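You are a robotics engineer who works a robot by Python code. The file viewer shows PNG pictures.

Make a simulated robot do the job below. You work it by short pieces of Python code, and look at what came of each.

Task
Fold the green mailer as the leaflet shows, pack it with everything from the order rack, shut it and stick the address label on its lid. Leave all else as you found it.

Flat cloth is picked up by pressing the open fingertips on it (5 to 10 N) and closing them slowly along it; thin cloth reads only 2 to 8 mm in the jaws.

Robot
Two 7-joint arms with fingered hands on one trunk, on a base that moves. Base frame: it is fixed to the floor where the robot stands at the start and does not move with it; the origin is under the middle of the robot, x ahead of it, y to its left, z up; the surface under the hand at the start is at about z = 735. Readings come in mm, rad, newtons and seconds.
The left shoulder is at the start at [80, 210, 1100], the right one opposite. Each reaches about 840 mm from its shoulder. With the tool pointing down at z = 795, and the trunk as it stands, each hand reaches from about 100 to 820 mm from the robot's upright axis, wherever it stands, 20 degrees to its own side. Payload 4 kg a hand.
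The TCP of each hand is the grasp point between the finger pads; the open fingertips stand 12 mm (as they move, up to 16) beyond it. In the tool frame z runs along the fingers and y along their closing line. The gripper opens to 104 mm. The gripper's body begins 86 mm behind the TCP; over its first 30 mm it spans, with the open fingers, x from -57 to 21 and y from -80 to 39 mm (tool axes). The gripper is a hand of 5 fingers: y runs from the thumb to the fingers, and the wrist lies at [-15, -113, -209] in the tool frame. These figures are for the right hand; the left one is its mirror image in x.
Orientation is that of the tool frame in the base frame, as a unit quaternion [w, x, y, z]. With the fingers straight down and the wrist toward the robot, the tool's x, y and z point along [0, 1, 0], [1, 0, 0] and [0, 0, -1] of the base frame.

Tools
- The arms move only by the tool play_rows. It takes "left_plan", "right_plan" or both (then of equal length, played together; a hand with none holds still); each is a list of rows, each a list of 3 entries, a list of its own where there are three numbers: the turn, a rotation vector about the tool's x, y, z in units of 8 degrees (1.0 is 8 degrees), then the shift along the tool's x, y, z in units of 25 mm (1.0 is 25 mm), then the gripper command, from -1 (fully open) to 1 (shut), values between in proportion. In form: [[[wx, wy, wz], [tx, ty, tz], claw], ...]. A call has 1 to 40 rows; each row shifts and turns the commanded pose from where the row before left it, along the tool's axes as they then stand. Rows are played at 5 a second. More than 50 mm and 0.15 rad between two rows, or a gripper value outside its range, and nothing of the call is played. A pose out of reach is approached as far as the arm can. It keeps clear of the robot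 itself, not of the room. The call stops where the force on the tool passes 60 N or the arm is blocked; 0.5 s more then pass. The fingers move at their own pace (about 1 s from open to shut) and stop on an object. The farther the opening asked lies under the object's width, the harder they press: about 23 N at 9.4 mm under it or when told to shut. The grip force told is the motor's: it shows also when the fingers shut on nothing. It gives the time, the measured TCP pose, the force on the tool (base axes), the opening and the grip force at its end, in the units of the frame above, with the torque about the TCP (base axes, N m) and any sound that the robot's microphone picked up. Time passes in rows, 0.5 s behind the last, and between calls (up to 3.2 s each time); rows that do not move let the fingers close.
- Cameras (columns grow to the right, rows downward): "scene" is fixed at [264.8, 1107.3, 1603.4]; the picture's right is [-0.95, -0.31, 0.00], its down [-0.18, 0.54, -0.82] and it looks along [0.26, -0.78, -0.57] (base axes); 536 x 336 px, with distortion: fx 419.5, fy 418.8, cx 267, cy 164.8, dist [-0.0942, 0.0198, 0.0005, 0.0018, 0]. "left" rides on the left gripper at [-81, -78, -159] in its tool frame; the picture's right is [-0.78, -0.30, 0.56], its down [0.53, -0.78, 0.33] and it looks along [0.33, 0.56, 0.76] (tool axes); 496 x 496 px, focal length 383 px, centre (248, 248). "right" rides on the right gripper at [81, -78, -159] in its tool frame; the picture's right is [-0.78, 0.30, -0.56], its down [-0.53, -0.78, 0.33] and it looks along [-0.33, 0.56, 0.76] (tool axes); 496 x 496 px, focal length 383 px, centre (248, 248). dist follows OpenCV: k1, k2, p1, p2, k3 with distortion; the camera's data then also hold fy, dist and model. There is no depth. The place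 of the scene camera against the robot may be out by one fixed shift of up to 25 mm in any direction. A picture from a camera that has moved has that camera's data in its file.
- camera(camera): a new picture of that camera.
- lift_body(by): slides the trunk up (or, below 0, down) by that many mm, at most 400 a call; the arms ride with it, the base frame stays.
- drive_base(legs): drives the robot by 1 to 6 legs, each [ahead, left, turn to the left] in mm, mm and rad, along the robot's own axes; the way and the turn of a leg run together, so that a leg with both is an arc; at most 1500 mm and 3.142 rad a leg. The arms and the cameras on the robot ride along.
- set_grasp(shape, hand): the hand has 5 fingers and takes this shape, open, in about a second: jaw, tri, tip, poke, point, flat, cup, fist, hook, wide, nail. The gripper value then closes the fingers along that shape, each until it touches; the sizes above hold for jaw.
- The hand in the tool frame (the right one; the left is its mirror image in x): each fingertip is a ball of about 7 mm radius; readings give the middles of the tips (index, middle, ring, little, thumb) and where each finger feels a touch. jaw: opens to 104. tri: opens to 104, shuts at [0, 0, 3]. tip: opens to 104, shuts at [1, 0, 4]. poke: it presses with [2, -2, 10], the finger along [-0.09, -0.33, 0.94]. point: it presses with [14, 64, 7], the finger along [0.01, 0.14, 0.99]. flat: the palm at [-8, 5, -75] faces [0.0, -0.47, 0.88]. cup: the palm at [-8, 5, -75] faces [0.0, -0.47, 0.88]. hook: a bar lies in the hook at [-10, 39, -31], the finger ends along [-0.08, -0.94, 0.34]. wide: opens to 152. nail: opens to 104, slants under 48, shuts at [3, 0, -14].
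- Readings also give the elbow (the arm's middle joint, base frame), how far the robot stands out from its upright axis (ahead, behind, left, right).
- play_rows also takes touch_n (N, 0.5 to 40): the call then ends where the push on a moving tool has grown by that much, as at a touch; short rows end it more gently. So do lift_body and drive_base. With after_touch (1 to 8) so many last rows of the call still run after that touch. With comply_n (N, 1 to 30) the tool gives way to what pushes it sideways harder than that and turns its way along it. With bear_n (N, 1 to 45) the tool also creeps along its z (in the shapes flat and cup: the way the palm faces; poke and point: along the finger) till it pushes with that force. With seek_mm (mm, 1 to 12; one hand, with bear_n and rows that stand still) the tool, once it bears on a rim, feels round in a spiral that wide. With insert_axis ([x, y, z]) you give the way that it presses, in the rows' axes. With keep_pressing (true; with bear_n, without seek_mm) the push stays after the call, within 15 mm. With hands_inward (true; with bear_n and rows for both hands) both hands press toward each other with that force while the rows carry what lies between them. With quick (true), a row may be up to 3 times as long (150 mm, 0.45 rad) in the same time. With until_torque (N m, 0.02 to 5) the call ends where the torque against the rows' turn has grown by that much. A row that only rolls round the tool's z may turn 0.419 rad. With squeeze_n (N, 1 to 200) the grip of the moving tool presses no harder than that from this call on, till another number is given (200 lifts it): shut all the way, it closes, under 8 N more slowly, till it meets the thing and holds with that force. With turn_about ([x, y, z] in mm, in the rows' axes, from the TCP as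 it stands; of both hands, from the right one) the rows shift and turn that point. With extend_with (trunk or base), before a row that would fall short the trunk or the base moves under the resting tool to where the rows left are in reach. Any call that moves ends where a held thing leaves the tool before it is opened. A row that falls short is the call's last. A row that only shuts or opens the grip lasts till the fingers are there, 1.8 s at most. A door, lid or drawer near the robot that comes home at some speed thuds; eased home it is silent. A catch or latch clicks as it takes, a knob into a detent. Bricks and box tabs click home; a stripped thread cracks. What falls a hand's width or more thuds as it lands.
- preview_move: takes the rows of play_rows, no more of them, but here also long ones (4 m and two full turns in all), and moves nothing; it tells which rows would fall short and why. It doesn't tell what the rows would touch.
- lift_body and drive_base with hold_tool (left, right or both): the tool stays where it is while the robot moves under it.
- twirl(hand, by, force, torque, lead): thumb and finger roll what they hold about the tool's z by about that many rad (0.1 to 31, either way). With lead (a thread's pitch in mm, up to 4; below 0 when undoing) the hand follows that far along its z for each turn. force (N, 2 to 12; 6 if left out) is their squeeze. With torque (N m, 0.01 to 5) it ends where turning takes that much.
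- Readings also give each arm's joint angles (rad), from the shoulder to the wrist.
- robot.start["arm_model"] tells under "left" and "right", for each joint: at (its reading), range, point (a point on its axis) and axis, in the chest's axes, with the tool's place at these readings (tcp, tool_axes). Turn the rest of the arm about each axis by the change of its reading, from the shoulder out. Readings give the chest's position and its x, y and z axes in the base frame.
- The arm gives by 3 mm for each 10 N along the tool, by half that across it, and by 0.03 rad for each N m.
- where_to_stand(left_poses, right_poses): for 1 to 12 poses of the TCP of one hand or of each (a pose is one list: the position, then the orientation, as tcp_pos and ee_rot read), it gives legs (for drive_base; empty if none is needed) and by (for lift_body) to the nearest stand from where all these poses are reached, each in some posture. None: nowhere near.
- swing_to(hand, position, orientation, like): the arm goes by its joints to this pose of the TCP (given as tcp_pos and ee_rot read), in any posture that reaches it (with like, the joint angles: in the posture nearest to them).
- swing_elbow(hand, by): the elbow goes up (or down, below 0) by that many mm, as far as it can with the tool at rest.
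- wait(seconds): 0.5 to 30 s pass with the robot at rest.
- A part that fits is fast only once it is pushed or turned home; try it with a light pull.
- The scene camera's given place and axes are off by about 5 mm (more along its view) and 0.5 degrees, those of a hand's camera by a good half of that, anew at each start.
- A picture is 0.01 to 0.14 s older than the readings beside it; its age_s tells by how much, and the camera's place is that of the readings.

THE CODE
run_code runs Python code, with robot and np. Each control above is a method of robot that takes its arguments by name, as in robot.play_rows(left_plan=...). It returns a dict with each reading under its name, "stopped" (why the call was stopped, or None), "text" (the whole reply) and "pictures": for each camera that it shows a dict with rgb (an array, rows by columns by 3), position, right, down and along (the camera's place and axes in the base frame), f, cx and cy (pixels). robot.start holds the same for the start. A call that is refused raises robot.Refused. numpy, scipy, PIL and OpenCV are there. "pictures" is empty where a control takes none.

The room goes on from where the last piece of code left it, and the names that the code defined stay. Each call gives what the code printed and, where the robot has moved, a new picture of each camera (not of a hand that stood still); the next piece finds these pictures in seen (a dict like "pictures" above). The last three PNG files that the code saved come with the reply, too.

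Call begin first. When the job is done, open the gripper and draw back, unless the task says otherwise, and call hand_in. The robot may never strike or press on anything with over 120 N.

Request:
begin()

```text
The code runs in /workdir/runs/start0.
t: 0.0
left_tcp_pos: [472.2, -62.2, 933.4]
left_ee_rot: [-0.001, 0.707, 0.707, 0.0]
left_force: [-0.2, 0.3, 0.4]
left_torque: [-0.01, 0.0, -0.01]
left_width: 103.3
left_finger_force: 0.0
left_shape: jaw
left_fingertips: [[-5.3, 57.7, 3.2], [10.5, 59.7, 4.1], [28.1, 60.1, -0.7], [43.0, 57.1, -18.4], [0.4, -59.3, 1.6]]
left_joint angles: [-0.646, 0.866, -0.134, 1.646, -0.356, -1.99, 0.525]
left_elbow: [255.2, 84.6, 892.9]
right_tcp_pos: [325.6, -457.6, 940.8]
right_ee_rot: [-0.001, 0.707, 0.707, -0.001]
right_force: [0.3, -0.3, 0.5]
right_torque: [0.02, 0.02, -0.01]
right_width: 103.6
right_finger_force: 0.1
right_shape: jaw
right_fingertips: [[6.3, 57.0, 2.6], [-12.1, 59.2, 3.7], [-28.1, 58.9, 0.0], [-43.2, 57.0, -19.2], [-0.1, -59.3, 1.4]]
right_joint angles: [1.515, 0.827, -0.483, 1.981, 1.073, -2.012, -0.26]
right_elbow: [81.1, -416.8, 882.5]
trunk travel left (down, up): [-475.0, 365.0]
robot x, y, heading: [-2.5, 1.4, 0.002]
stands out: [548.0, 270.0, 299.0, 520.0]
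chest position: [2.7, -2.6, 1099.4]
chest axes: [[1.0, 0.0, -0.0019], [0.0, 1.0, 0.0017], [0.0019, -0.0017, 1.0]]
at 0 s; pictures: scene, right, left
```

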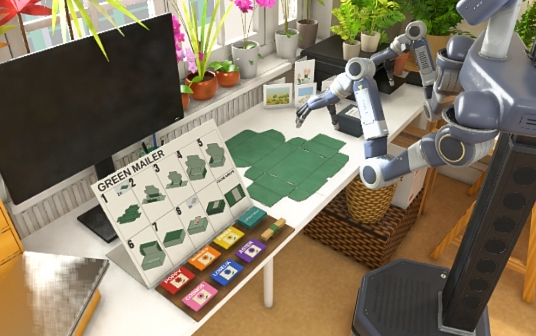

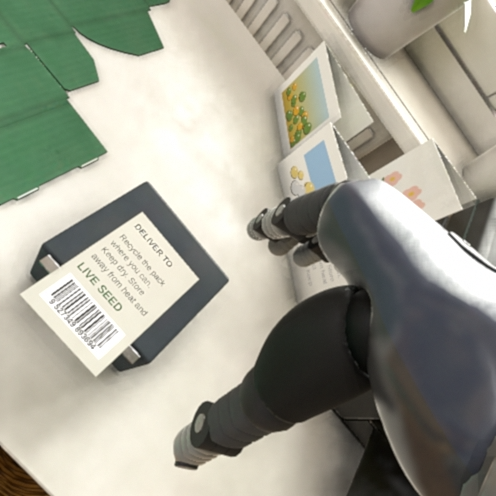

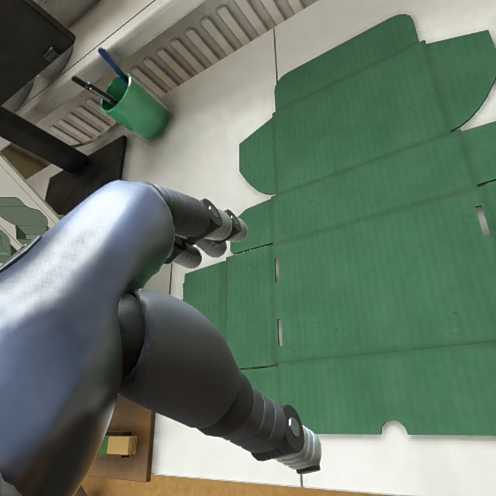

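```python
import numpy as np, cv2, json
from PIL import Image
s=robot.start
print({k:v for k,v in s.items() if k not in('pictures','text')})
P=s['pictures']
for k,p in P.items():
    print(k,{a:b for a,b in p.items() if a!='rgb'})
im=Image.fromarray(P['scene']['rgb'])
im.crop((70,100,330,336)).resize((1300,1180),Image.LANCZOS).save('a.png')
im.resize((1608,1008),Image.LANCZOS).save('b.png')
```

```text
{'stopped': None, 't': 0.0, 'left_tcp_pos': [472.2, -62.2, 933.4], 'left_ee_rot': [-0.001, 0.707, 0.707, 0.0], 'left_force': [-0.2, 0.3, 0.4], 'left_torque': [-0.01, 0.0, -0.01], 'left_width': 103.3, 'left_finger_force': 0.0, 'left_shape': 'jaw', 'left_fingertips': [[-5.3, 57.7, 3.2], [10.5, 59.7, 4.1], [28.1, 60.1, -0.7], [43.0, 57.1, -18.4], [0.4, -59.3, 1.6]], 'left_joint angles': [-0.646, 0.866, -0.134, 1.646, -0.356, -1.99, 0.525], 'left_elbow': [255.2, 84.6, 892.9], 'right_tcp_pos': [325.6, -457.6, 940.8], 'right_ee_rot': [-0.001, 0.707, 0.707, -0.001], 'right_force': [0.3, -0.3, 0.5], 'right_torque': [0.02, 0.02, -0.01], 'right_width': 103.6, 'right_finger_force': 0.1, 'right_shape': 'jaw', 'right_fingertips': [[6.3, 57.0, 2.6], [-12.1, 59.2, 3.7], [-28.1, 58.9, 0.0], [-43.2, 57.0, -19.2], [-0.1, -59.3, 1.4]], 'right_joint angles': [1.515, 0.827, -0.483, 1.981, 1.073, -2.012, -0.26], 'right_elbow': [81.1, -416.8, 882.5], 'trunk travel left (down, up)': [-475.0, 365.0], 'robot x, y, heading': [-2.5, 1.4, 0.002], 'stands out': [548.0, 270.0, 299.0, 520.0], 'chest position': [2.7, -2.6, 1099.4], 'chest axes': [[1.0, 0.0, -0.0019], [0.0, 1.0, 0.0017], [0.0019, -0.0017, 1.0]], 'arm_model': {'left': {'at': [-0.64542, 0.86586, -0.13439, 1.6455, -0.35675, -1.98968, 0.52534], 'range': [[-1.8675, 1.8675], [-1.15192, 2.16421], [-2.56563, 2.56563], [0.03491, 2.56563], [-2.86234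, 2.86234], [-2.00713, 2.00713], [-3.00197, 3.00197]], 'point': [[77.8, 212.0, 69.9], [77.9, 211.9, -0.1], [132.8, 170.5, -58.3], [252.2, 83.9, -209.1], [276.3, 50.0, -120.3], [354.7, -43.1, 43.5], [397.0, -43.2, -12.3]], 'axis': [[-0.0019, 0.0017, 1.0], [-0.6015, -0.7988, 0.0002], [-0.6097, 0.4593, 0.646], [-0.6652, -0.7396, -0.102], [-0.3843, 0.4563, -0.8026], [-0.3998, -0.8658, -0.3009], [-0.6039, 0.0019, 0.797]], 'slides': [False, False, False, False, False, False, False], 'tcp': [468.7, -58.6, -165.4], 'tool_axes': [[0.0001, 1.0, -0.0023], [1.0, -0.0001, 0.0027], [0.0027, -0.0023, -1.0]]}, 'right': {'at': [1.51477, 0.82764, -0.48346, 1.98025, 1.07373, -2.01236, -0.26058], 'range': [[-1.8675, 1.8675], [-1.15192, 2.16421], [-2.56563, 2.56563], [0.03491, 2.56563], [-2.86234, 2.86234], [-2.00713, 2.00713], [-3.00197, 3.00197]], 'point': [[77.8, -208.0, 70.6], [77.9, -208.1, 0.6], [81.7, -274.4, -60.2], [80.7, -417.6, -215.1], [118.1, -421.7, -124.5], [207.6, -468.8, 52.7], [249.8, -468.9, -3.1]], 'axis': [[0.0019, -0.0017, -1.0], [-0.9984, -0.056, -0.0018], [0.0425, -0.7364, -0.6753], [-0.867, -0.363, 0.3413], [0.4385, -0.2307, 0.8686], [-0.2055, -0.9666, -0.1529], [0.6036, -0.0022, -0.7973]], 'slides': [False, False, False, False, False, False, False], 'tcp': [321.5, -454.3, -156.3], 'tool_axes': [[0.0001, 1.0, -0.0026], [1.0, -0.0001, 0.0022], [0.0022, -0.0026, -1.0]]}}}
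scene {'position': array([ 264.8, 1107.3, 1603.4]), 'right': array([-0.9503, -0.3115,  0.    ]), 'down': array([-0.1765,  0.5384, -0.824 ]), 'along': array([ 0.2567, -0.783 , -0.5666]), 'f': 419.5, 'cx': 267.0, 'cy': 164.8, 'fy': 418.8, 'dist': array([-0.0942,  0.0198,  0.0005,  0.0018,  0.    ]), 'model': 'radial', 'age_s': 0.085}
right {'position': array([ 247.5, -376.2, 1099.8]), 'right': array([ 0.2971, -0.7771,  0.5548]), 'down': array([-0.7772, -0.5344, -0.3321]), 'along': array([ 0.5546, -0.3326, -0.7628]), 'f': 383.4, 'cx': 248.0, 'cy': 248.0, 'age_s': 0.043}
left {'position': array([ 395.2, -142.7, 1090.2]), 'right': array([-0.2973, -0.7752, -0.5575]), 'down': array([-0.7769,  0.5358, -0.3307]), 'along': array([ 0.555 ,  0.3348, -0.7615]), 'f': 383.4, 'cx': 248.0, 'cy': 248.0, 'age_s': 0.025}
at 0 s; pictures: a.png, b.png
```

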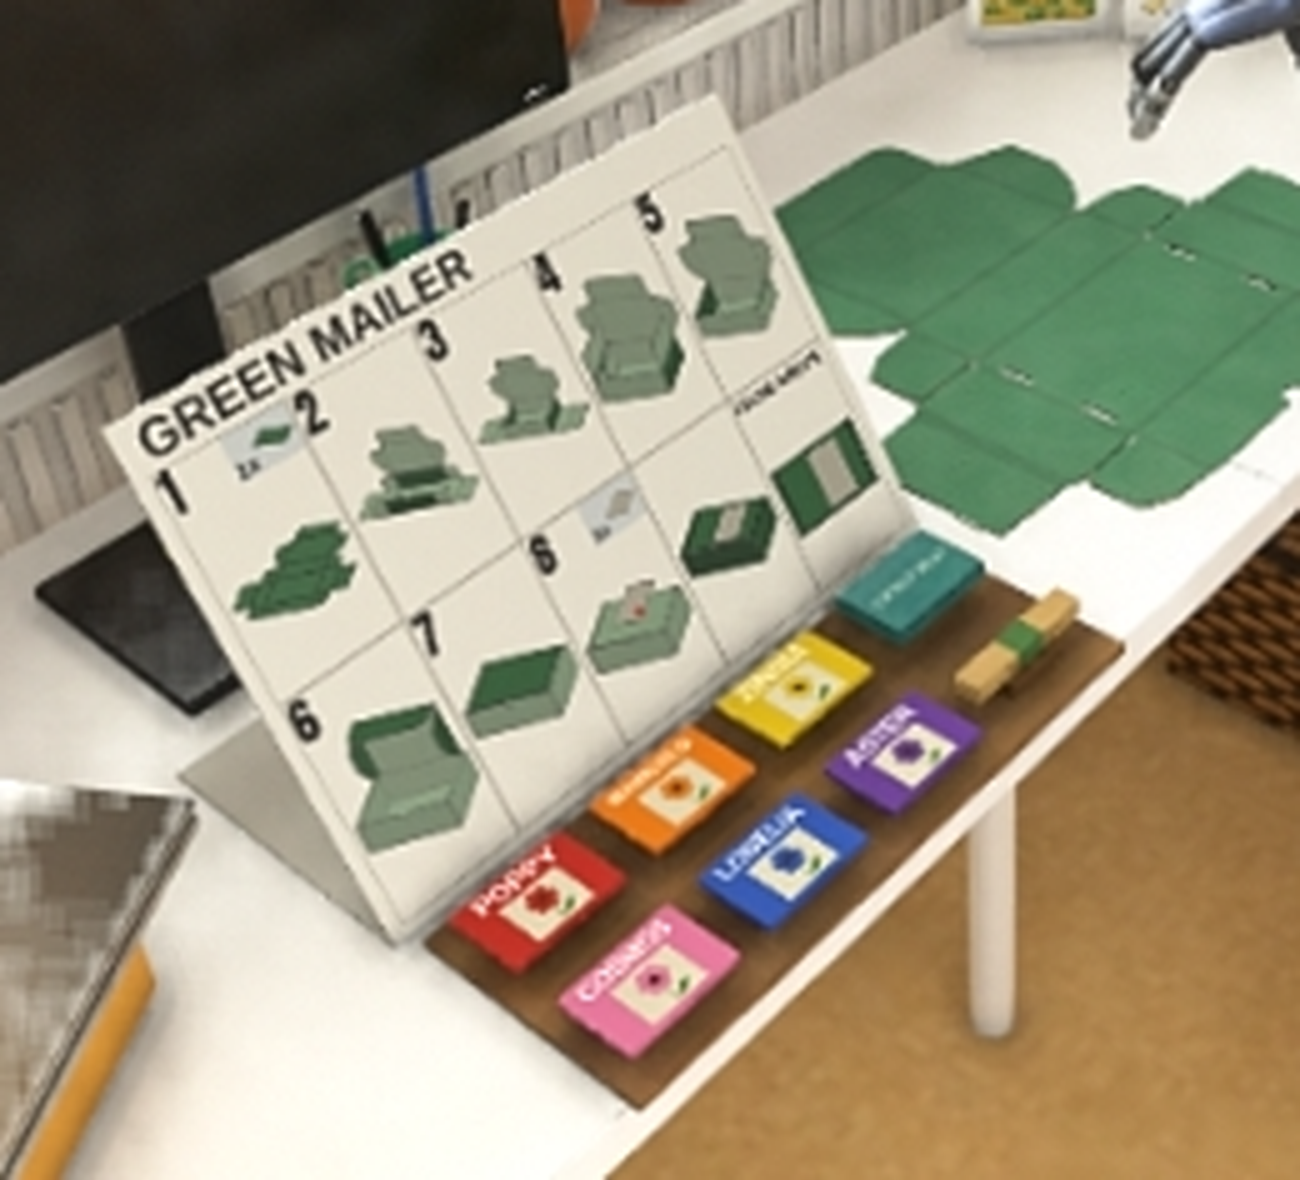

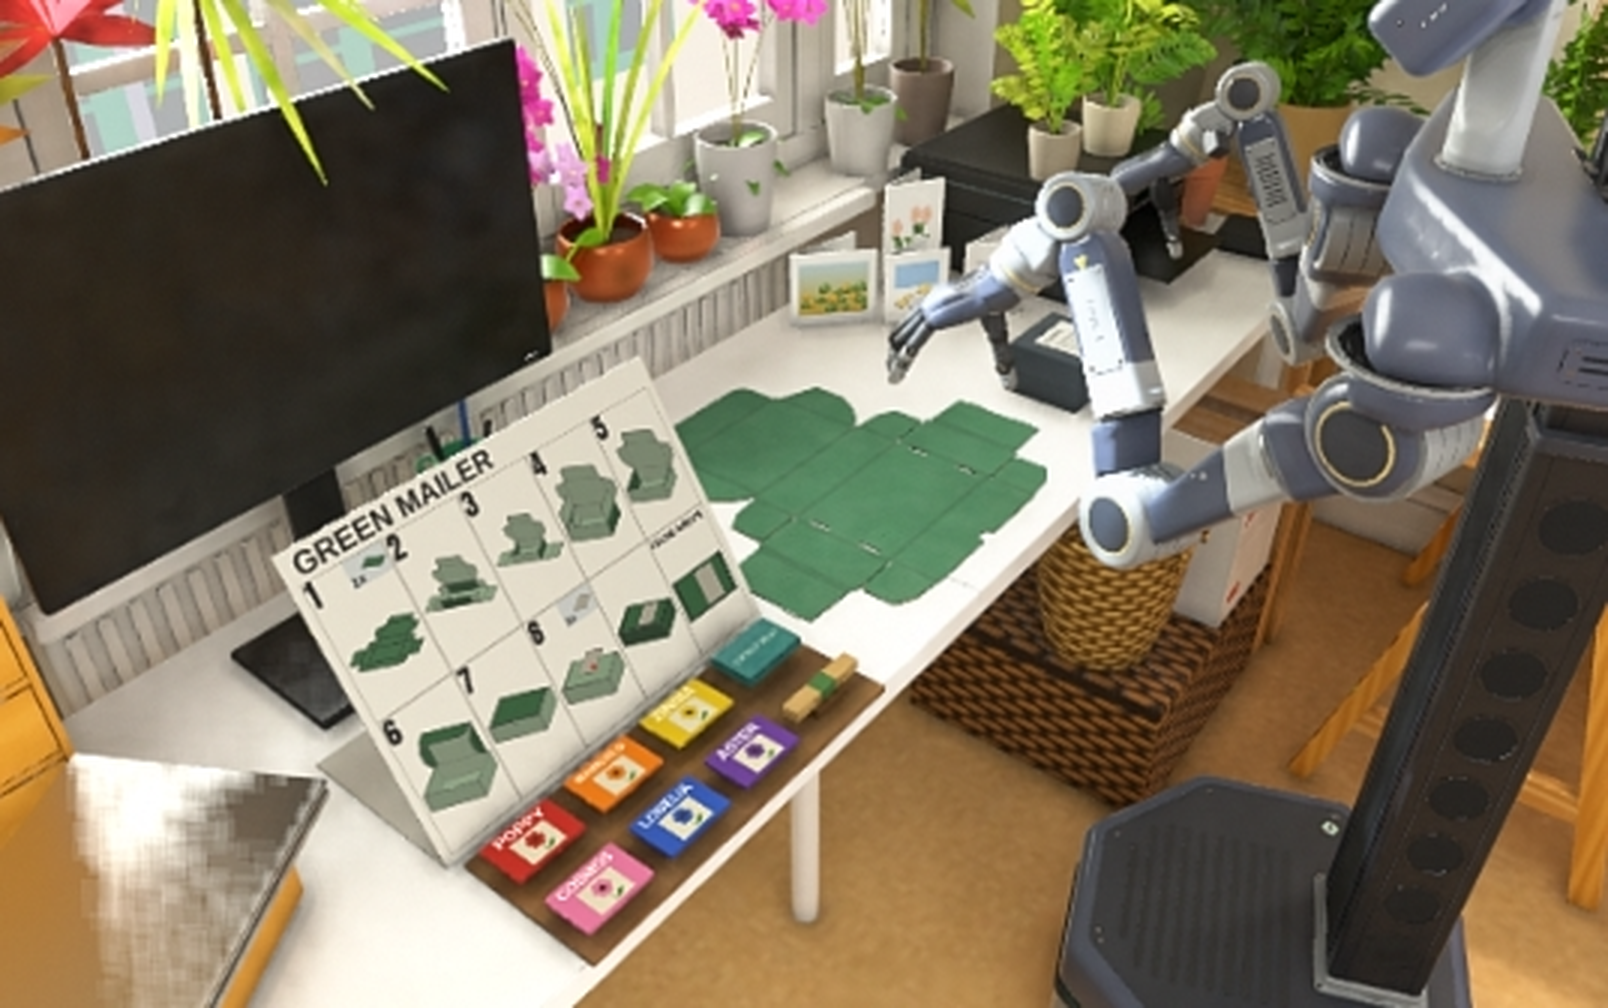

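```python
import time
from scipy.spatial.transform import Rotation as Rot, Slerp
def q2R(q): return Rot.from_quat([q[1],q[2],q[3],q[0]]).as_matrix()
def R2q(R):
    x,y,z,w=Rot.from_matrix(R).as_quat(); return [float(w),float(x),float(y),float(z)]
def ray(p,u,v):
    if 'dist' in p:
        K=np.array([[p['f'],0,p['cx']],[0,p['fy'],p['cy']],[0,0,1]])
        x,y=cv2.undistortPoints(np.array([[[u,v]]],float),K,np.array(p['dist']))[0,0]
    else:
        x=(u-p['cx'])/p['f']; y=(v-p['cy'])/p['f']
    d=x*np.array(p['right'])+y*np.array(p['down'])+np.array(p['along'])
    return np.array(p['position'],float),d/np.linalg.norm(d)
def px(p,u,v,z=735):
    o,d=ray(p,u,v); return o+d*(z-o[2])/d[2]
def proj(p,X):
    X=np.atleast_2d(np.array(X,float))-np.array(p['position'])
    x=X@np.array(p['right']);y=X@np.array(p['down']);z=X@np.array(p['along'])
    x=x/z;y=y/z
    if 'dist' in p:
        k1,k2,p1,p2,k3=p['dist'];r2=x*x+y*y
        f=1+k1*r2+k2*r2*r2+k3*r2**3
        x,y=x*f+2*p1*x*y+p2*(r2+2*x*x),y*f+p1*(r2+2*y*y)+2*p2*x*y
        return np.stack([p['f']*x+p['cx'],p['fy']*y+p['cy']],1)
    return np.stack([p['f']*x+p['cx'],p['f']*y+p['cy']],1)
def tri(obs):
    A=np.zeros((3,3));b=np.zeros(3)
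    for p,u,v in obs:
        o,d=ray(p,u,v);M=np.eye(3)-np.outer(d,d);A+=M;b+=M@o
    X=np.linalg.solve(A,b)
    res=[np.linalg.norm(np.cross(ray(p,u,v)[1],X-ray(p,u,v)[0])) for p,u,v in obs]
    return X,res
from PIL import ImageDraw
def ortho(p,x0,x1,y0,y1,z=735,s=2,grid=50,name=None):
    # top view: picture up = +x, picture left = +y
    W=int((y1-y0)*s);H=int((x1-x0)*s)
    ys=y1-(np.arange(W)+.5)/s; xs=x1-(np.arange(H)+.5)/s
    YY,XX=np.meshgrid(ys,xs)
    X=np.stack([XX.ravel(),YY.ravel(),np.full(XX.size,z)],1)
    uv=proj(p,X)
    dep=(X-np.array(p['position']))@np.array(p['along'])
    uv[dep<1]=-100
    im=cv2.remap(p['rgb'],uv[:,0].reshape(H,W).astype('f4'),uv[:,1].reshape(H,W).astype('f4'),cv2.INTER_CUBIC)
    I=Image.fromarray(im);d=ImageDraw.Draw(I,'RGBA')
    if grid:
        for x in range(int(np.ceil(x0/grid)*grid),int(x1),grid):
            d.line([(0,(x1-x)*s),(W,(x1-x)*s)],fill=(255,0,0,70));d.text((2,(x1-x)*s),str(x),fill=(255,0,0,255))
        for y in range(int(np.ceil(y0/grid)*grid),int(y1),grid):
            d.line([((y1-y)*s,0),((y1-y)*s,H)],fill=(255,0,0,70));d.text(((y1-y)*s+2,2),str(y),fill=(255,0,0,255))
    if name:I.save(name)
    return I
P0=robot.start['pictures']
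ortho(P0['scene'],200,900,-600,800,s=1,name='a.png')
ortho(P0['left'],250,850,-350,300,s=2,name='b.png')
ortho(P0['right'],200,800,-700,-100,s=2,name='c.png')
```

```text
at 0 s; pictures: a.png, b.png, c.png
```

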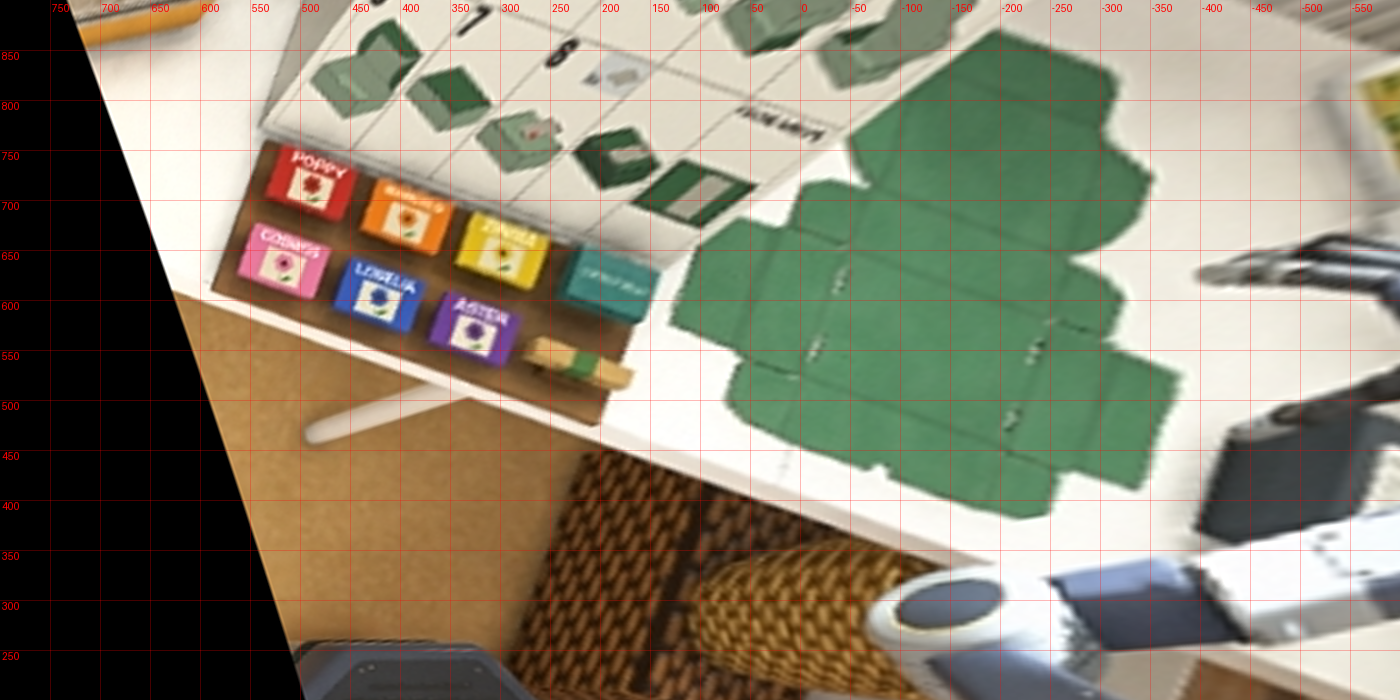

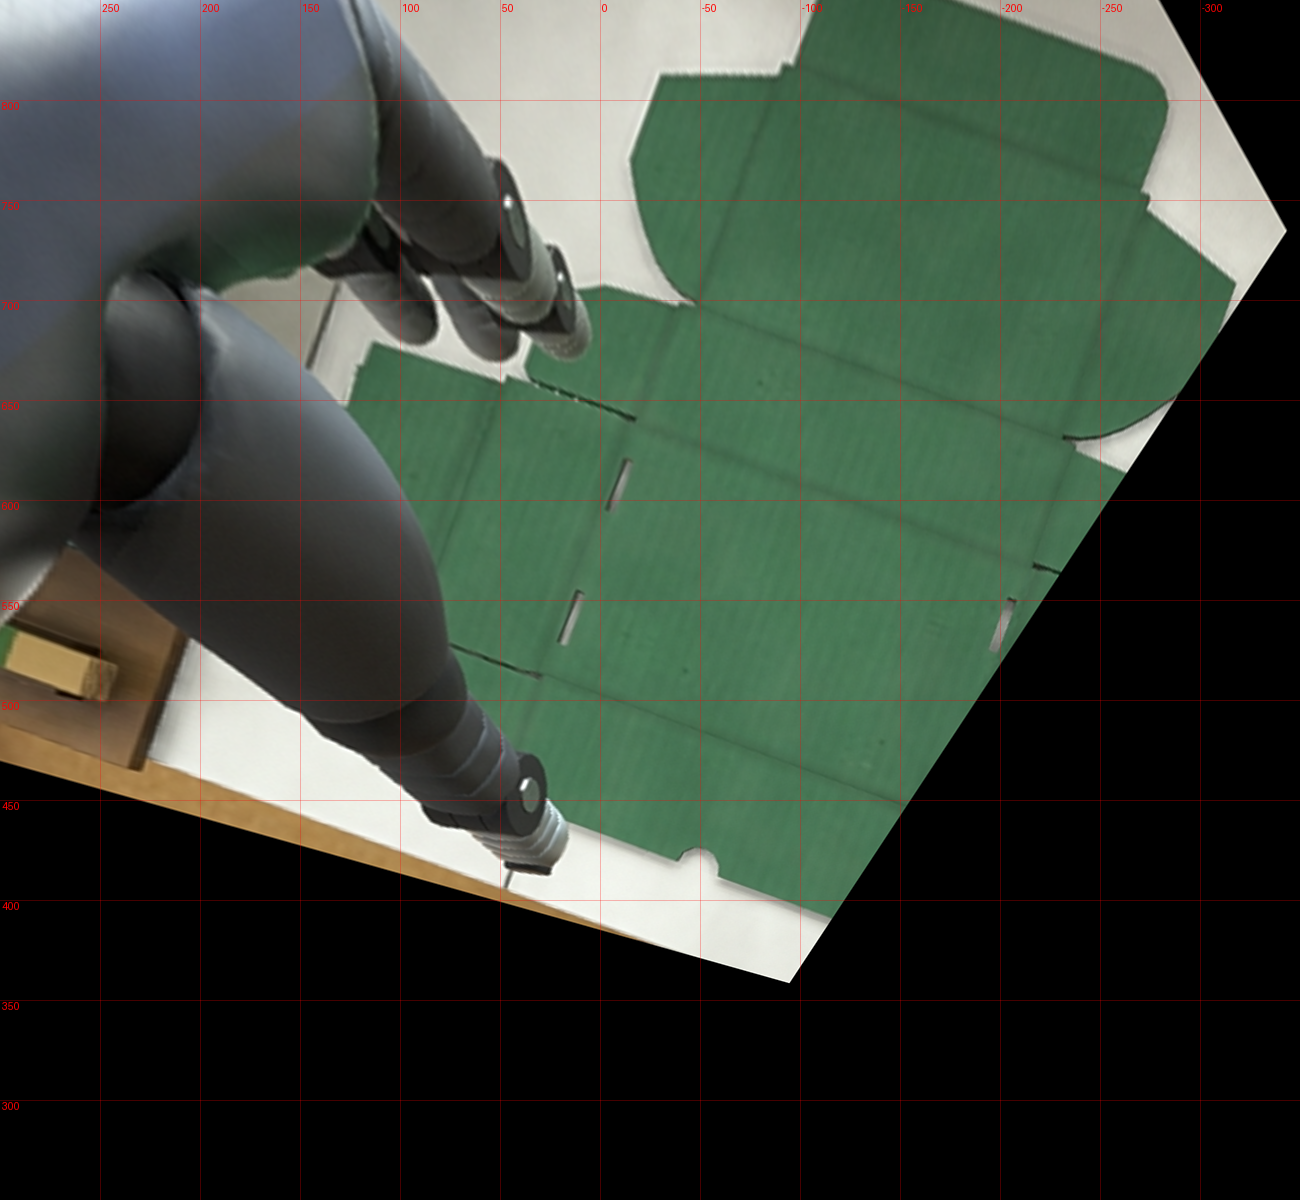

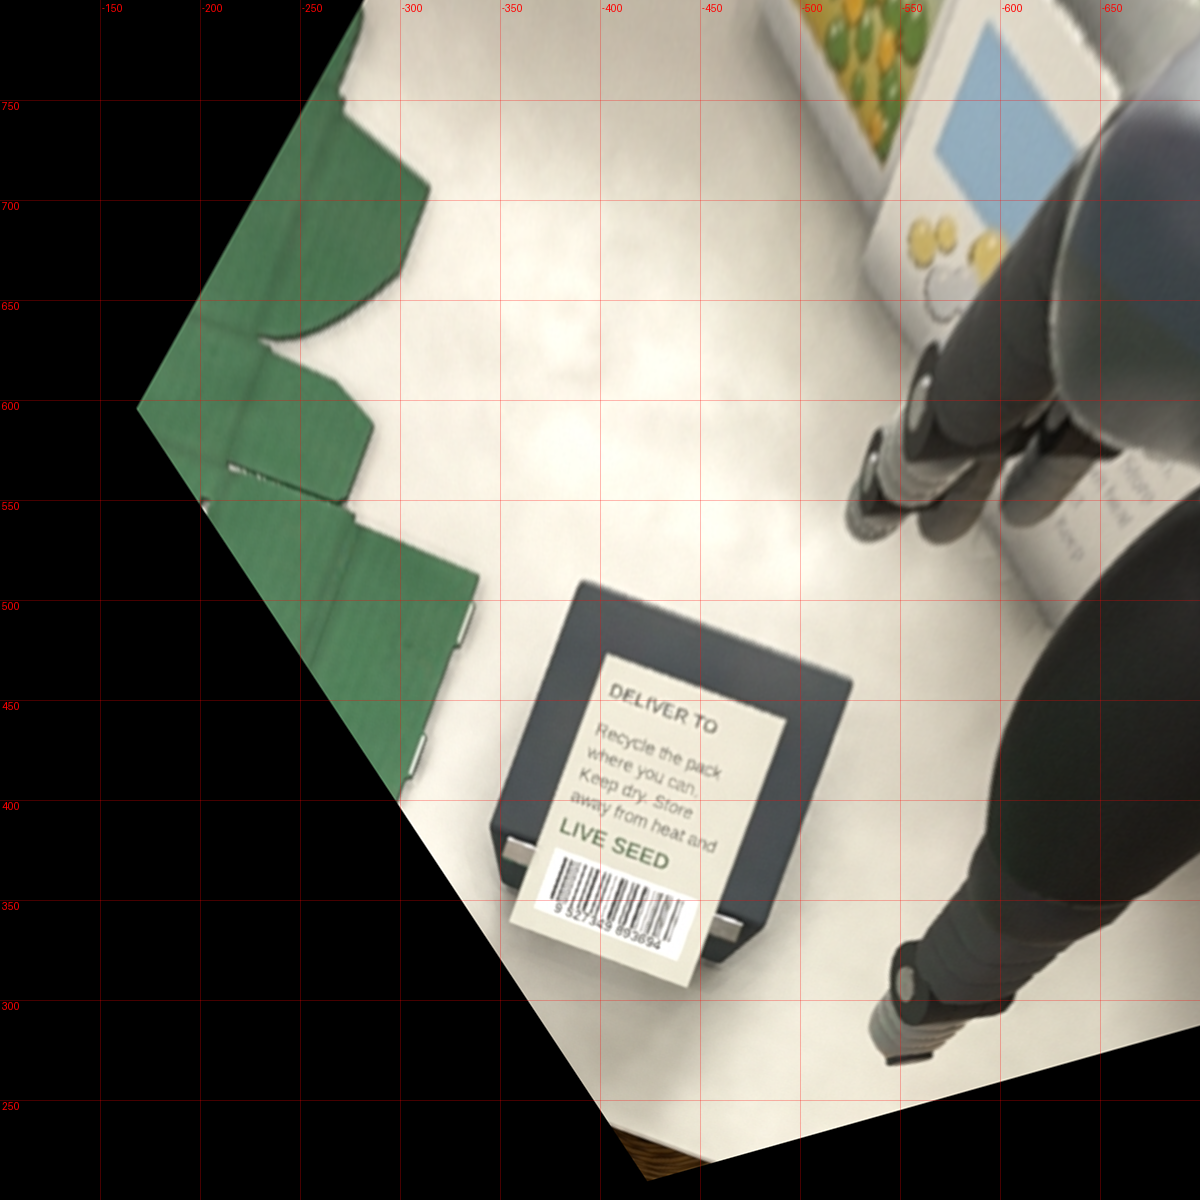

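```python
S=dict(robot.start)
def upd(r):
    for k,v in r.items():
        if k not in('pictures',): S[k]=v
    return r
def pose(h): return np.array(S[h+'_tcp_pos'],float),q2R(S[h+'_ee_rot'])
RD=np.array([[0,1,0],[1,0,0],[0,0,-1.]]).T  # columns = tool axes
def Rz(d): return Rot.from_euler('z',d,degrees=True).as_matrix()
def Ry(d): return Rot.from_euler('y',d,degrees=True).as_matrix()
def Rx(d): return Rot.from_euler('x',d,degrees=True).as_matrix()
G={'left':-1.,'right':-1.}
def interp(p0,R0,p1,R1,n):
    rv=Rot.from_matrix(R0.T@R1).as_rotvec()
    return [(p0+(p1-p0)*i/n,R0@Rot.from_rotvec(rv*i/n).as_matrix()) for i in range(1,n+1)]
def nsteps(p0,R0,p1,R1,step=25,rstep=0.12):
    return int(max(1,np.ceil(np.linalg.norm(p1-p0)/step),np.ceil(Rot.from_matrix(R0.T@R1).magnitude()/rstep)))
def torows(p,R,seq,gs):
    rows=[]
    for (p1,R1),g in zip(seq,gs):
        w=Rot.from_matrix(R.T@R1).as_rotvec()/np.radians(8);t=R.T@(p1-p)/25
        rows.append([[float(a) for a in w],[float(a) for a in t],float(g)]);p,R=p1,R1
    return rows
def brief(r,hs=('left','right')):
    o=f"t={r.get('t')} stopped={r.get('stopped')}"
    for h in hs:
        if h+'_tcp_pos' in r: o+=f"\n {h}: p={r[h+'_tcp_pos']} q={r[h+'_ee_rot']} F={r[h+'_force']} w={r[h+'_width']} ff={r[h+'_finger_force']}"
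    print(o)
p,R=pose('left')
R1=Rz(-35)@Ry(-12)@RD
cam=np.array([490,400,1080.])
p1=cam-R1@np.array([-81,-78,-159.])
print(p1,R1@np.array([.33,.56,.76]))
n=nsteps(p,R,p1,R1,40)
rows=torows(p,R,interp(p,R,p1,R1,n),[-1]*n)
r=robot.preview_move(left_plan=rows);print(r)
sc=P0['scene']
for uv in [(91.5,185.5),(213,119),(149,289),(254,206)]:
    print(px(sc,*uv),ray(sc,*uv))
```

```text
[626.03681124 403.62874099 940.69164337] [ 0.7674177  -0.13449605 -0.62696163]
{'stopped': None, 'text': 'every row is in reach\nleft fingertips at the last pose, as now bent (base frame): [[669.0, 367.0, 949.0], [679.0, 380.0, 948.0], [689.0, 394.0, 952.0], [692.0, 411.0, 970.0], [578.0, 438.0, 925.0]]', 'every row is in reach': '', 'left fingertips at the last pose, as now bent (base frame)': [[669.0, 367.0, 949.0], [679.0, 380.0, 948.0], [689.0, 394.0, 952.0], [692.0, 411.0, 970.0], [578.0, 438.0, 925.0]], 'pictures': {}}
[1197.57582418  217.32472786  735.        ] (array([ 264.8, 1107.3, 1603.4]), array([ 0.60007671, -0.5725421 , -0.55866222]))
[ 992.16522422 -354.98960378  735.        ] (array([ 264.8, 1107.3, 1603.4]), array([ 0.39322959, -0.79054582, -0.46947608]))
[771.54489814 540.92342939 735.        ] (array([ 264.8, 1107.3, 1603.4]), array([ 0.43912442, -0.49079879, -0.75251996]))
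[625.19275283 141.60254846 735.        ] (array([ 264.8, 1107.3, 1603.4]), array([ 0.26739274, -0.71649745, -0.64430779]))
at 0 s; pictures: scene
```

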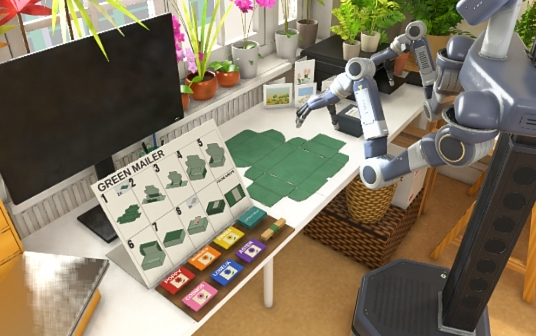

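```python
def play(L=None,Rr=None,**kw):
    a={}
    if L is not None:a['left_plan']=L
    if Rr is not None:a['right_plan']=Rr
    r=upd(robot.play_rows(**a,**kw))
    if L is not None:G['left']=L[-1][2]
    if Rr is not None:G['right']=Rr[-1][2]
    return r
def path(h,wps,step=25,rstep=0.12,g=None,start=None):
    p,R=start if start is not None else pose(h); p0,R0=p,R;seq=[];gs=[];gg=G[h] if g is None else g
    for w in wps:
        p1=np.array(w[0],float);R1=R if (len(w)<2 or w[1] is None) else w[1]
        if len(w)>2 and w[2] is not None: gg=w[2]
        n=nsteps(p,R,p1,R1,step,rstep);seq+=interp(p,R,p1,R1,n);gs+=[gg]*n;p,R=p1,R1
    return torows(p0,R0,seq,gs)
def go(h,wps,step=25,rstep=0.12,g=None,quiet=False,**kw):
    rows=path(h,wps,step,rstep,g)
    for i in range(0,len(rows),40):
        r=play(rows[i:i+40],None,**kw) if h=='left' else play(None,rows[i:i+40],**kw)
        if r['stopped']:break
    if not quiet: brief(r,(h,))
    return r
def cam(c): return robot.camera(camera=c)['pictures'][c]
def save(p,name,s=2,box=None):
    I=Image.fromarray(p['rgb'])
    if box:I=I.crop(box)
    I.resize((int(I.width*s),int(I.height*s)),Image.LANCZOS).save(name)
r=go('left',[(p1,R1)],step=35)
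print(r['text']); print(p1,R2q(R1))
save(cam('left'),'a.png',2.5)
```

```text
t=4.0 stopped=None
 left: p=[627.5, 405.3, 938.4] q=[0.095, 0.881, 0.46, 0.049] F=[-0.5, 0.2, -0.2] w=103.3 ff=0.0
t: 4.0
left_tcp_pos: [627.5, 405.3, 938.4]
left_ee_rot: [0.095, 0.881, 0.46, 0.049]
left_force: [-0.5, 0.2, -0.2]
left_torque: [0.02, -0.01, -0.02]
left_width: 103.3
left_finger_force: 0.0
left_shape: jaw
left_fingertips: [[-5.3, 57.7, 3.2], [10.5, 59.7, 4.1], [28.1, 60.1, -0.7], [43.0, 57.1, -18.4], [0.4, -59.3, 1.6]]
left_joint angles: [0.476, 1.166, 0.304, 0.927, 0.536, -1.733, -1.07]
left_elbow: [321.5, 328.4, 963.4]
right_tcp_pos: [325.1, -456.3, 940.6]
right_ee_rot: [-0.002, 0.707, 0.707, -0.002]
right_force: [-0.4, 0.4, 0.3]
right_torque: [-0.01, 0.0, 0.03]
right_width: 103.6
right_finger_force: 0.0
right_shape: jaw
right_fingertips: [[6.3, 57.0, 2.6], [-12.1, 59.2, 3.7], [-28.1, 58.9, 0.0], [-43.2, 57.0, -19.2], [-0.1, -59.3, 1.4]]
right_joint angles: [1.517, 0.827, -0.483, 1.977, 1.075, -2.012, -0.262]
right_elbow: [81.1, -416.8, 882.5]
left joints allow a turn about the tool's z of: [0.698, -2.967]
trunk travel left (down, up): [-475.0, 365.0]
robot x, y, heading: [-2.5, 1.4, 0.002]
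stands out: [704.0, 270.0, 566.0, 519.0]
chest position: [1.9, -0.1, 1100.4]
chest axes: [[1.0, 0.0, -0.0023], [0.0, 1.0, 0.0001], [0.0023, -0.0001, 1.0]]
[626.03681124 403.62874099 940.69164337] [0.09271787929388046, 0.8821516950245963, 0.4592191060181778, 0.04826587295742818]
at 4 s; pictures: scene, left, a.png
```

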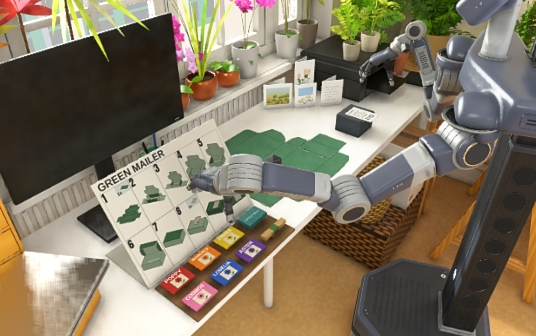

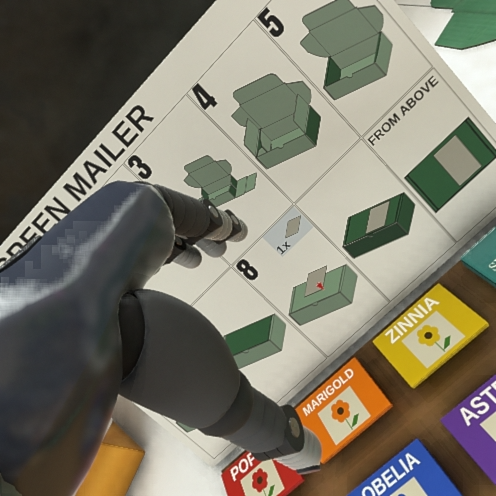

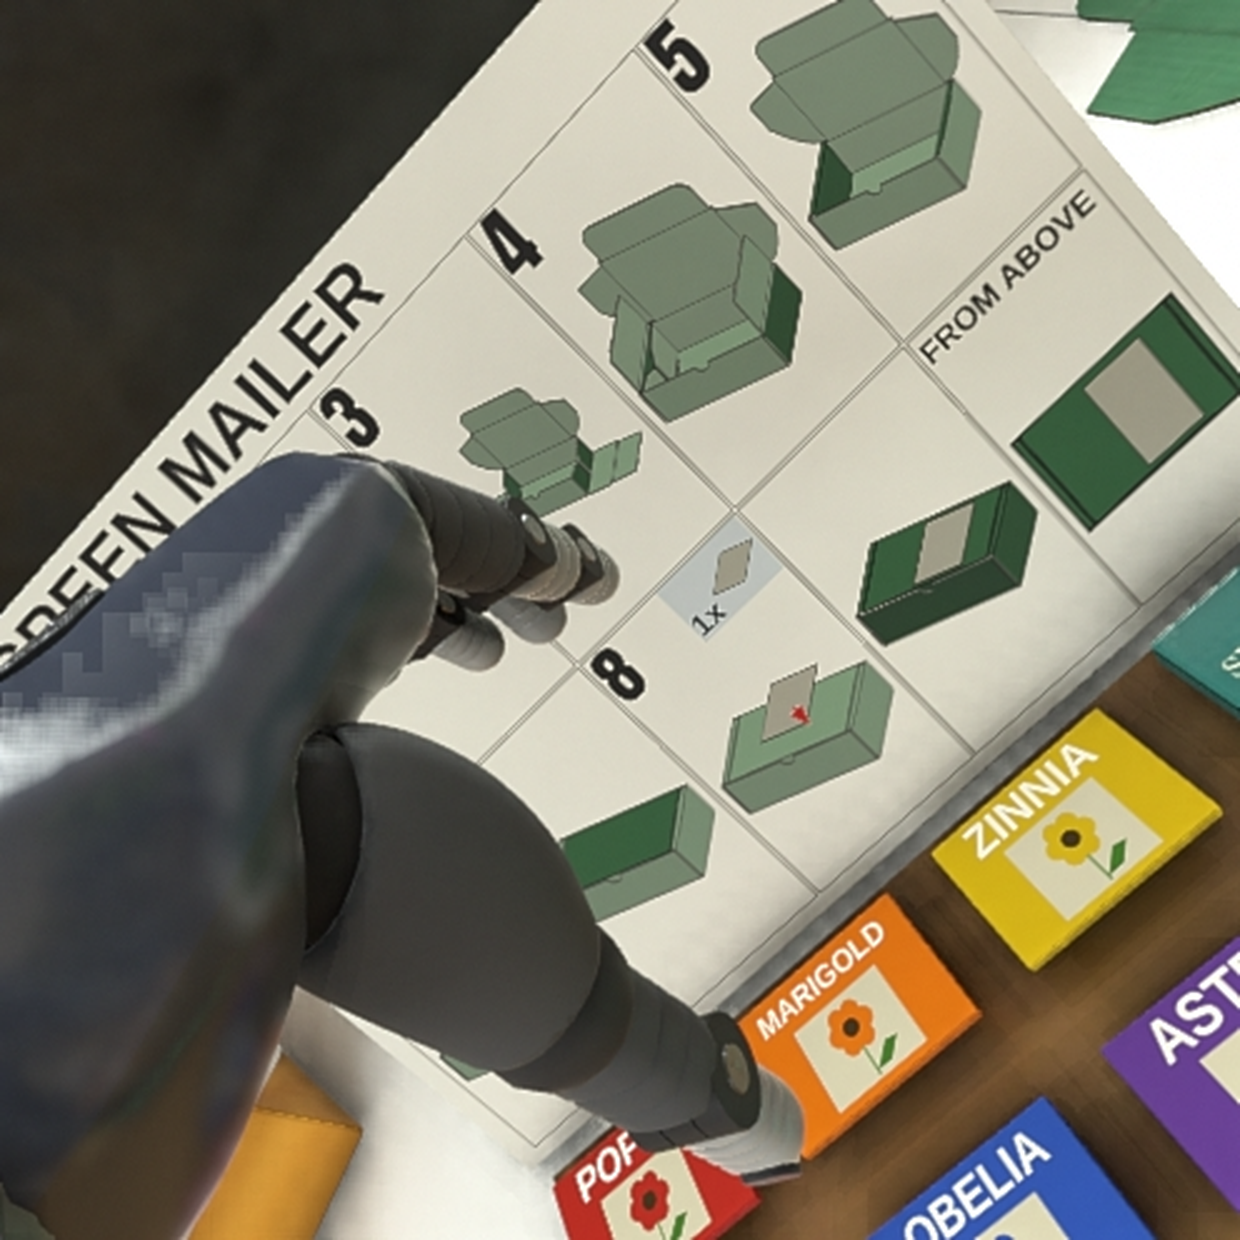

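```python
LV=[cam('left')]
def rect(p,o,ex,ey,W,H,s=3,name=None):
    a=(np.arange(int(W*s))+.5)/s;b=(np.arange(int(H*s))+.5)/s
    A,B=np.meshgrid(a,b);X=o+A.reshape(-1,1)*ex+B.reshape(-1,1)*ey
    uv=proj(p,X);im=cv2.remap(p['rgb'],uv[:,0].reshape(A.shape).astype('f4'),uv[:,1].reshape(A.shape).astype('f4'),cv2.INTER_CUBIC)
    if name:Image.fromarray(im).save(name)
    return im
TH=-19.7
U=Rz(TH)@np.array([1.,0,0]);V=Rz(TH)@np.array([0,1.,0]);Z=np.array([0,0,1.])
o=np.array([765,570,735.])+150*U+266*Z
ey=-(150*U+266*Z);ey/=np.linalg.norm(ey)
rect(LV[0],o+20*V,-V,ey,470,320,3,'a.png')
R1=Rz(-20)@Ry(-15)@RD
r=go('left',[(np.array([640,560,950.]),R1)],step=35)
LV.append(cam('left'))
rect(LV[1],o+20*V,-V,ey,470,320,3,'b.png')
```

```text
t=5.9 stopped=None
 left: p=[638.4, 558.5, 952.1] q=[0.104, 0.813, 0.568, 0.071] F=[0.1, 0.7, -0.2] w=103.3 ff=0.1
at 6 s; pictures: scene, left, a.png, b.png
```

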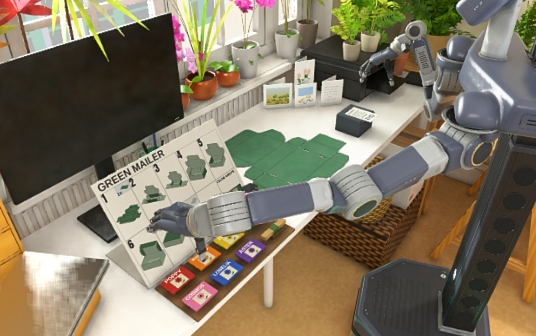

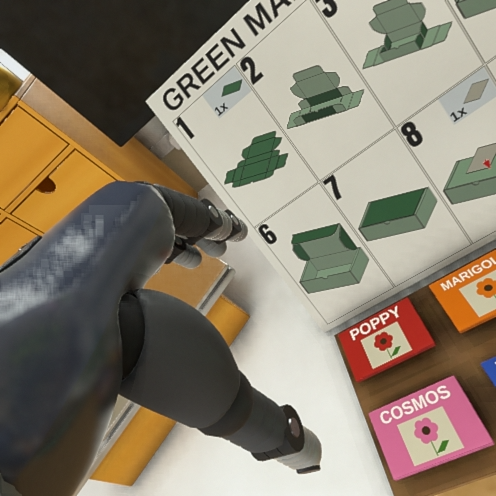

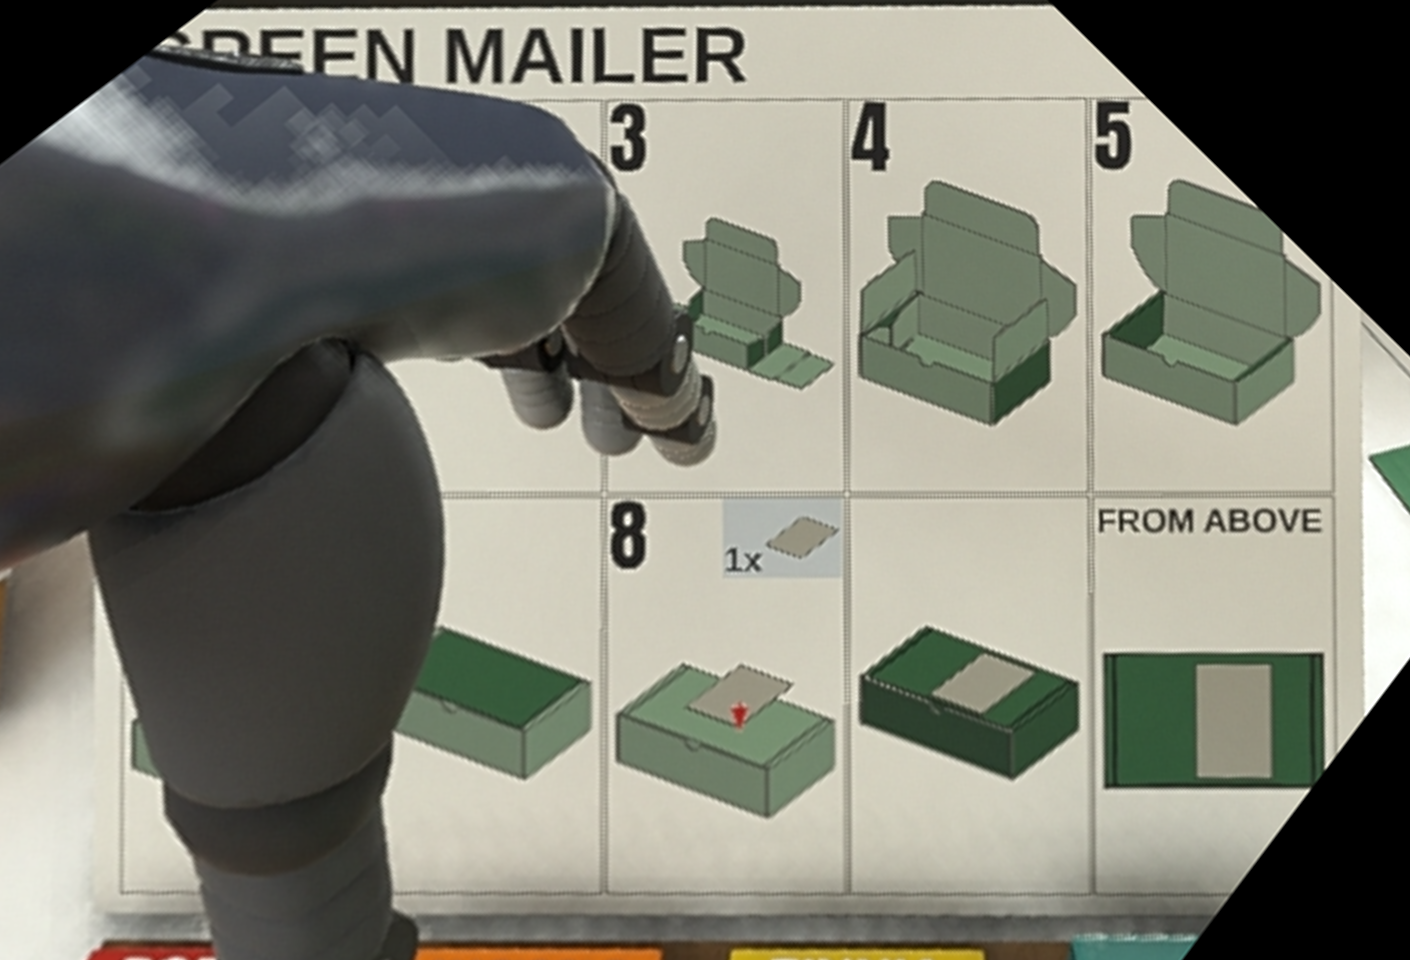

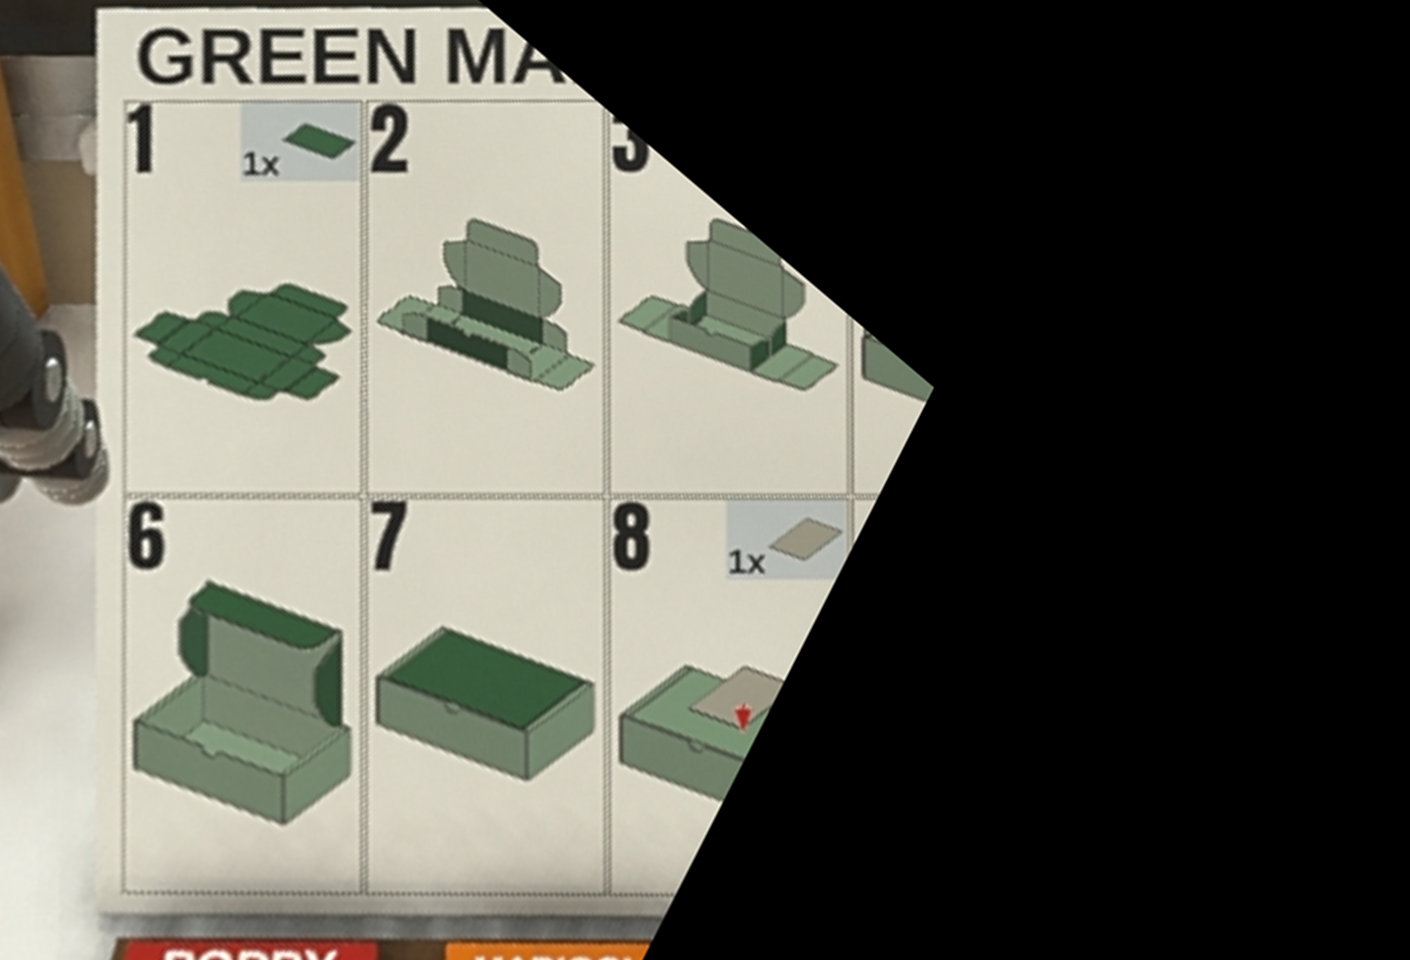

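```python
r=go('left',[(np.array([520,330,960.]),Rz(0)@Ry(-12)@RD)],step=35)
LV.append(cam('left'))
r=go('left',[(np.array([450,230,960.]),Rz(0)@Ry(-12)@RD)],step=35)
r=go('right',[(np.array([430,-260,960.]),Rz(0)@Ry(-12)@RD)],step=35)
r=upd(robot.drive_base(legs=[[0,0,np.radians(TH)],[0,90,0]]))
print(r['text'])
```

```text
t=8.6 stopped=None
 left: p=[518.3, 330.9, 958.1] q=[0.077, 0.703, 0.703, 0.076] F=[0.2, 0.9, -0.1] w=103.3 ff=0.1
t=10.0 stopped=None
 left: p=[451.2, 232.1, 960.4] q=[0.071, 0.703, 0.703, 0.076] F=[0.0, 0.9, 0.0] w=103.3 ff=0.1
t=12.6 stopped=None
 right: p=[429.4, -261.2, 960.4] q=[0.077, 0.704, 0.702, 0.073] F=[-0.5, -0.3, 0.2] w=103.8 ff=0.1
t: 15.4
left_tcp_pos: [533.3, 149.4, 961.4]
left_ee_rot: [0.083, 0.813, 0.573, 0.061]
left_force: [0.0, -1.0, -0.3]
left_torque: [0.0, 0.0, 0.01]
left_width: 103.3
left_finger_force: 0.1
left_shape: jaw
left_fingertips: [[-5.3, 57.7, 3.2], [10.5, 59.7, 4.1], [28.1, 60.1, -0.7], [43.0, 57.1, -18.4], [0.4, -59.3, 1.6]]
left_joint angles: [0.344, 0.642, -0.195, 2.251, 0.236, -2.011, 0.066]
left_elbow: [339.6, 260.5, 849.7]
right_tcp_pos: [346.0, -305.5, 959.6]
right_ee_rot: [0.088, 0.814, 0.572, 0.059]
right_force: [-0.7, 0.3, -0.2]
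right_torque: [-0.01, 0.01, -0.01]
right_width: 103.8
right_finger_force: 0.1
right_shape: jaw
right_fingertips: [[6.3, 57.0, 2.6], [-12.1, 59.2, 3.7], [-28.1, 58.9, 0.0], [-43.2, 57.0, -19.2], [-0.1, -59.3, 1.4]]
right_joint angles: [1.176, 0.941, -0.942, 2.309, 0.78, -1.728, 0.524]
right_elbow: [29.9, -374.3, 915.0]
trunk travel left (down, up): [-476.0, 364.0]
robot x, y, heading: [25.9, 83.3, -0.343]
stands out: [523.0, 270.0, 323.0, 511.0]
chest position: [32.0, 82.7, 1100.9]
chest axes: [[0.9417, -0.3365, -0.002], [0.3365, 0.9417, 0.0007], [0.0016, -0.0013, 1.0]]
at 15 s; pictures: scene, right, left
```

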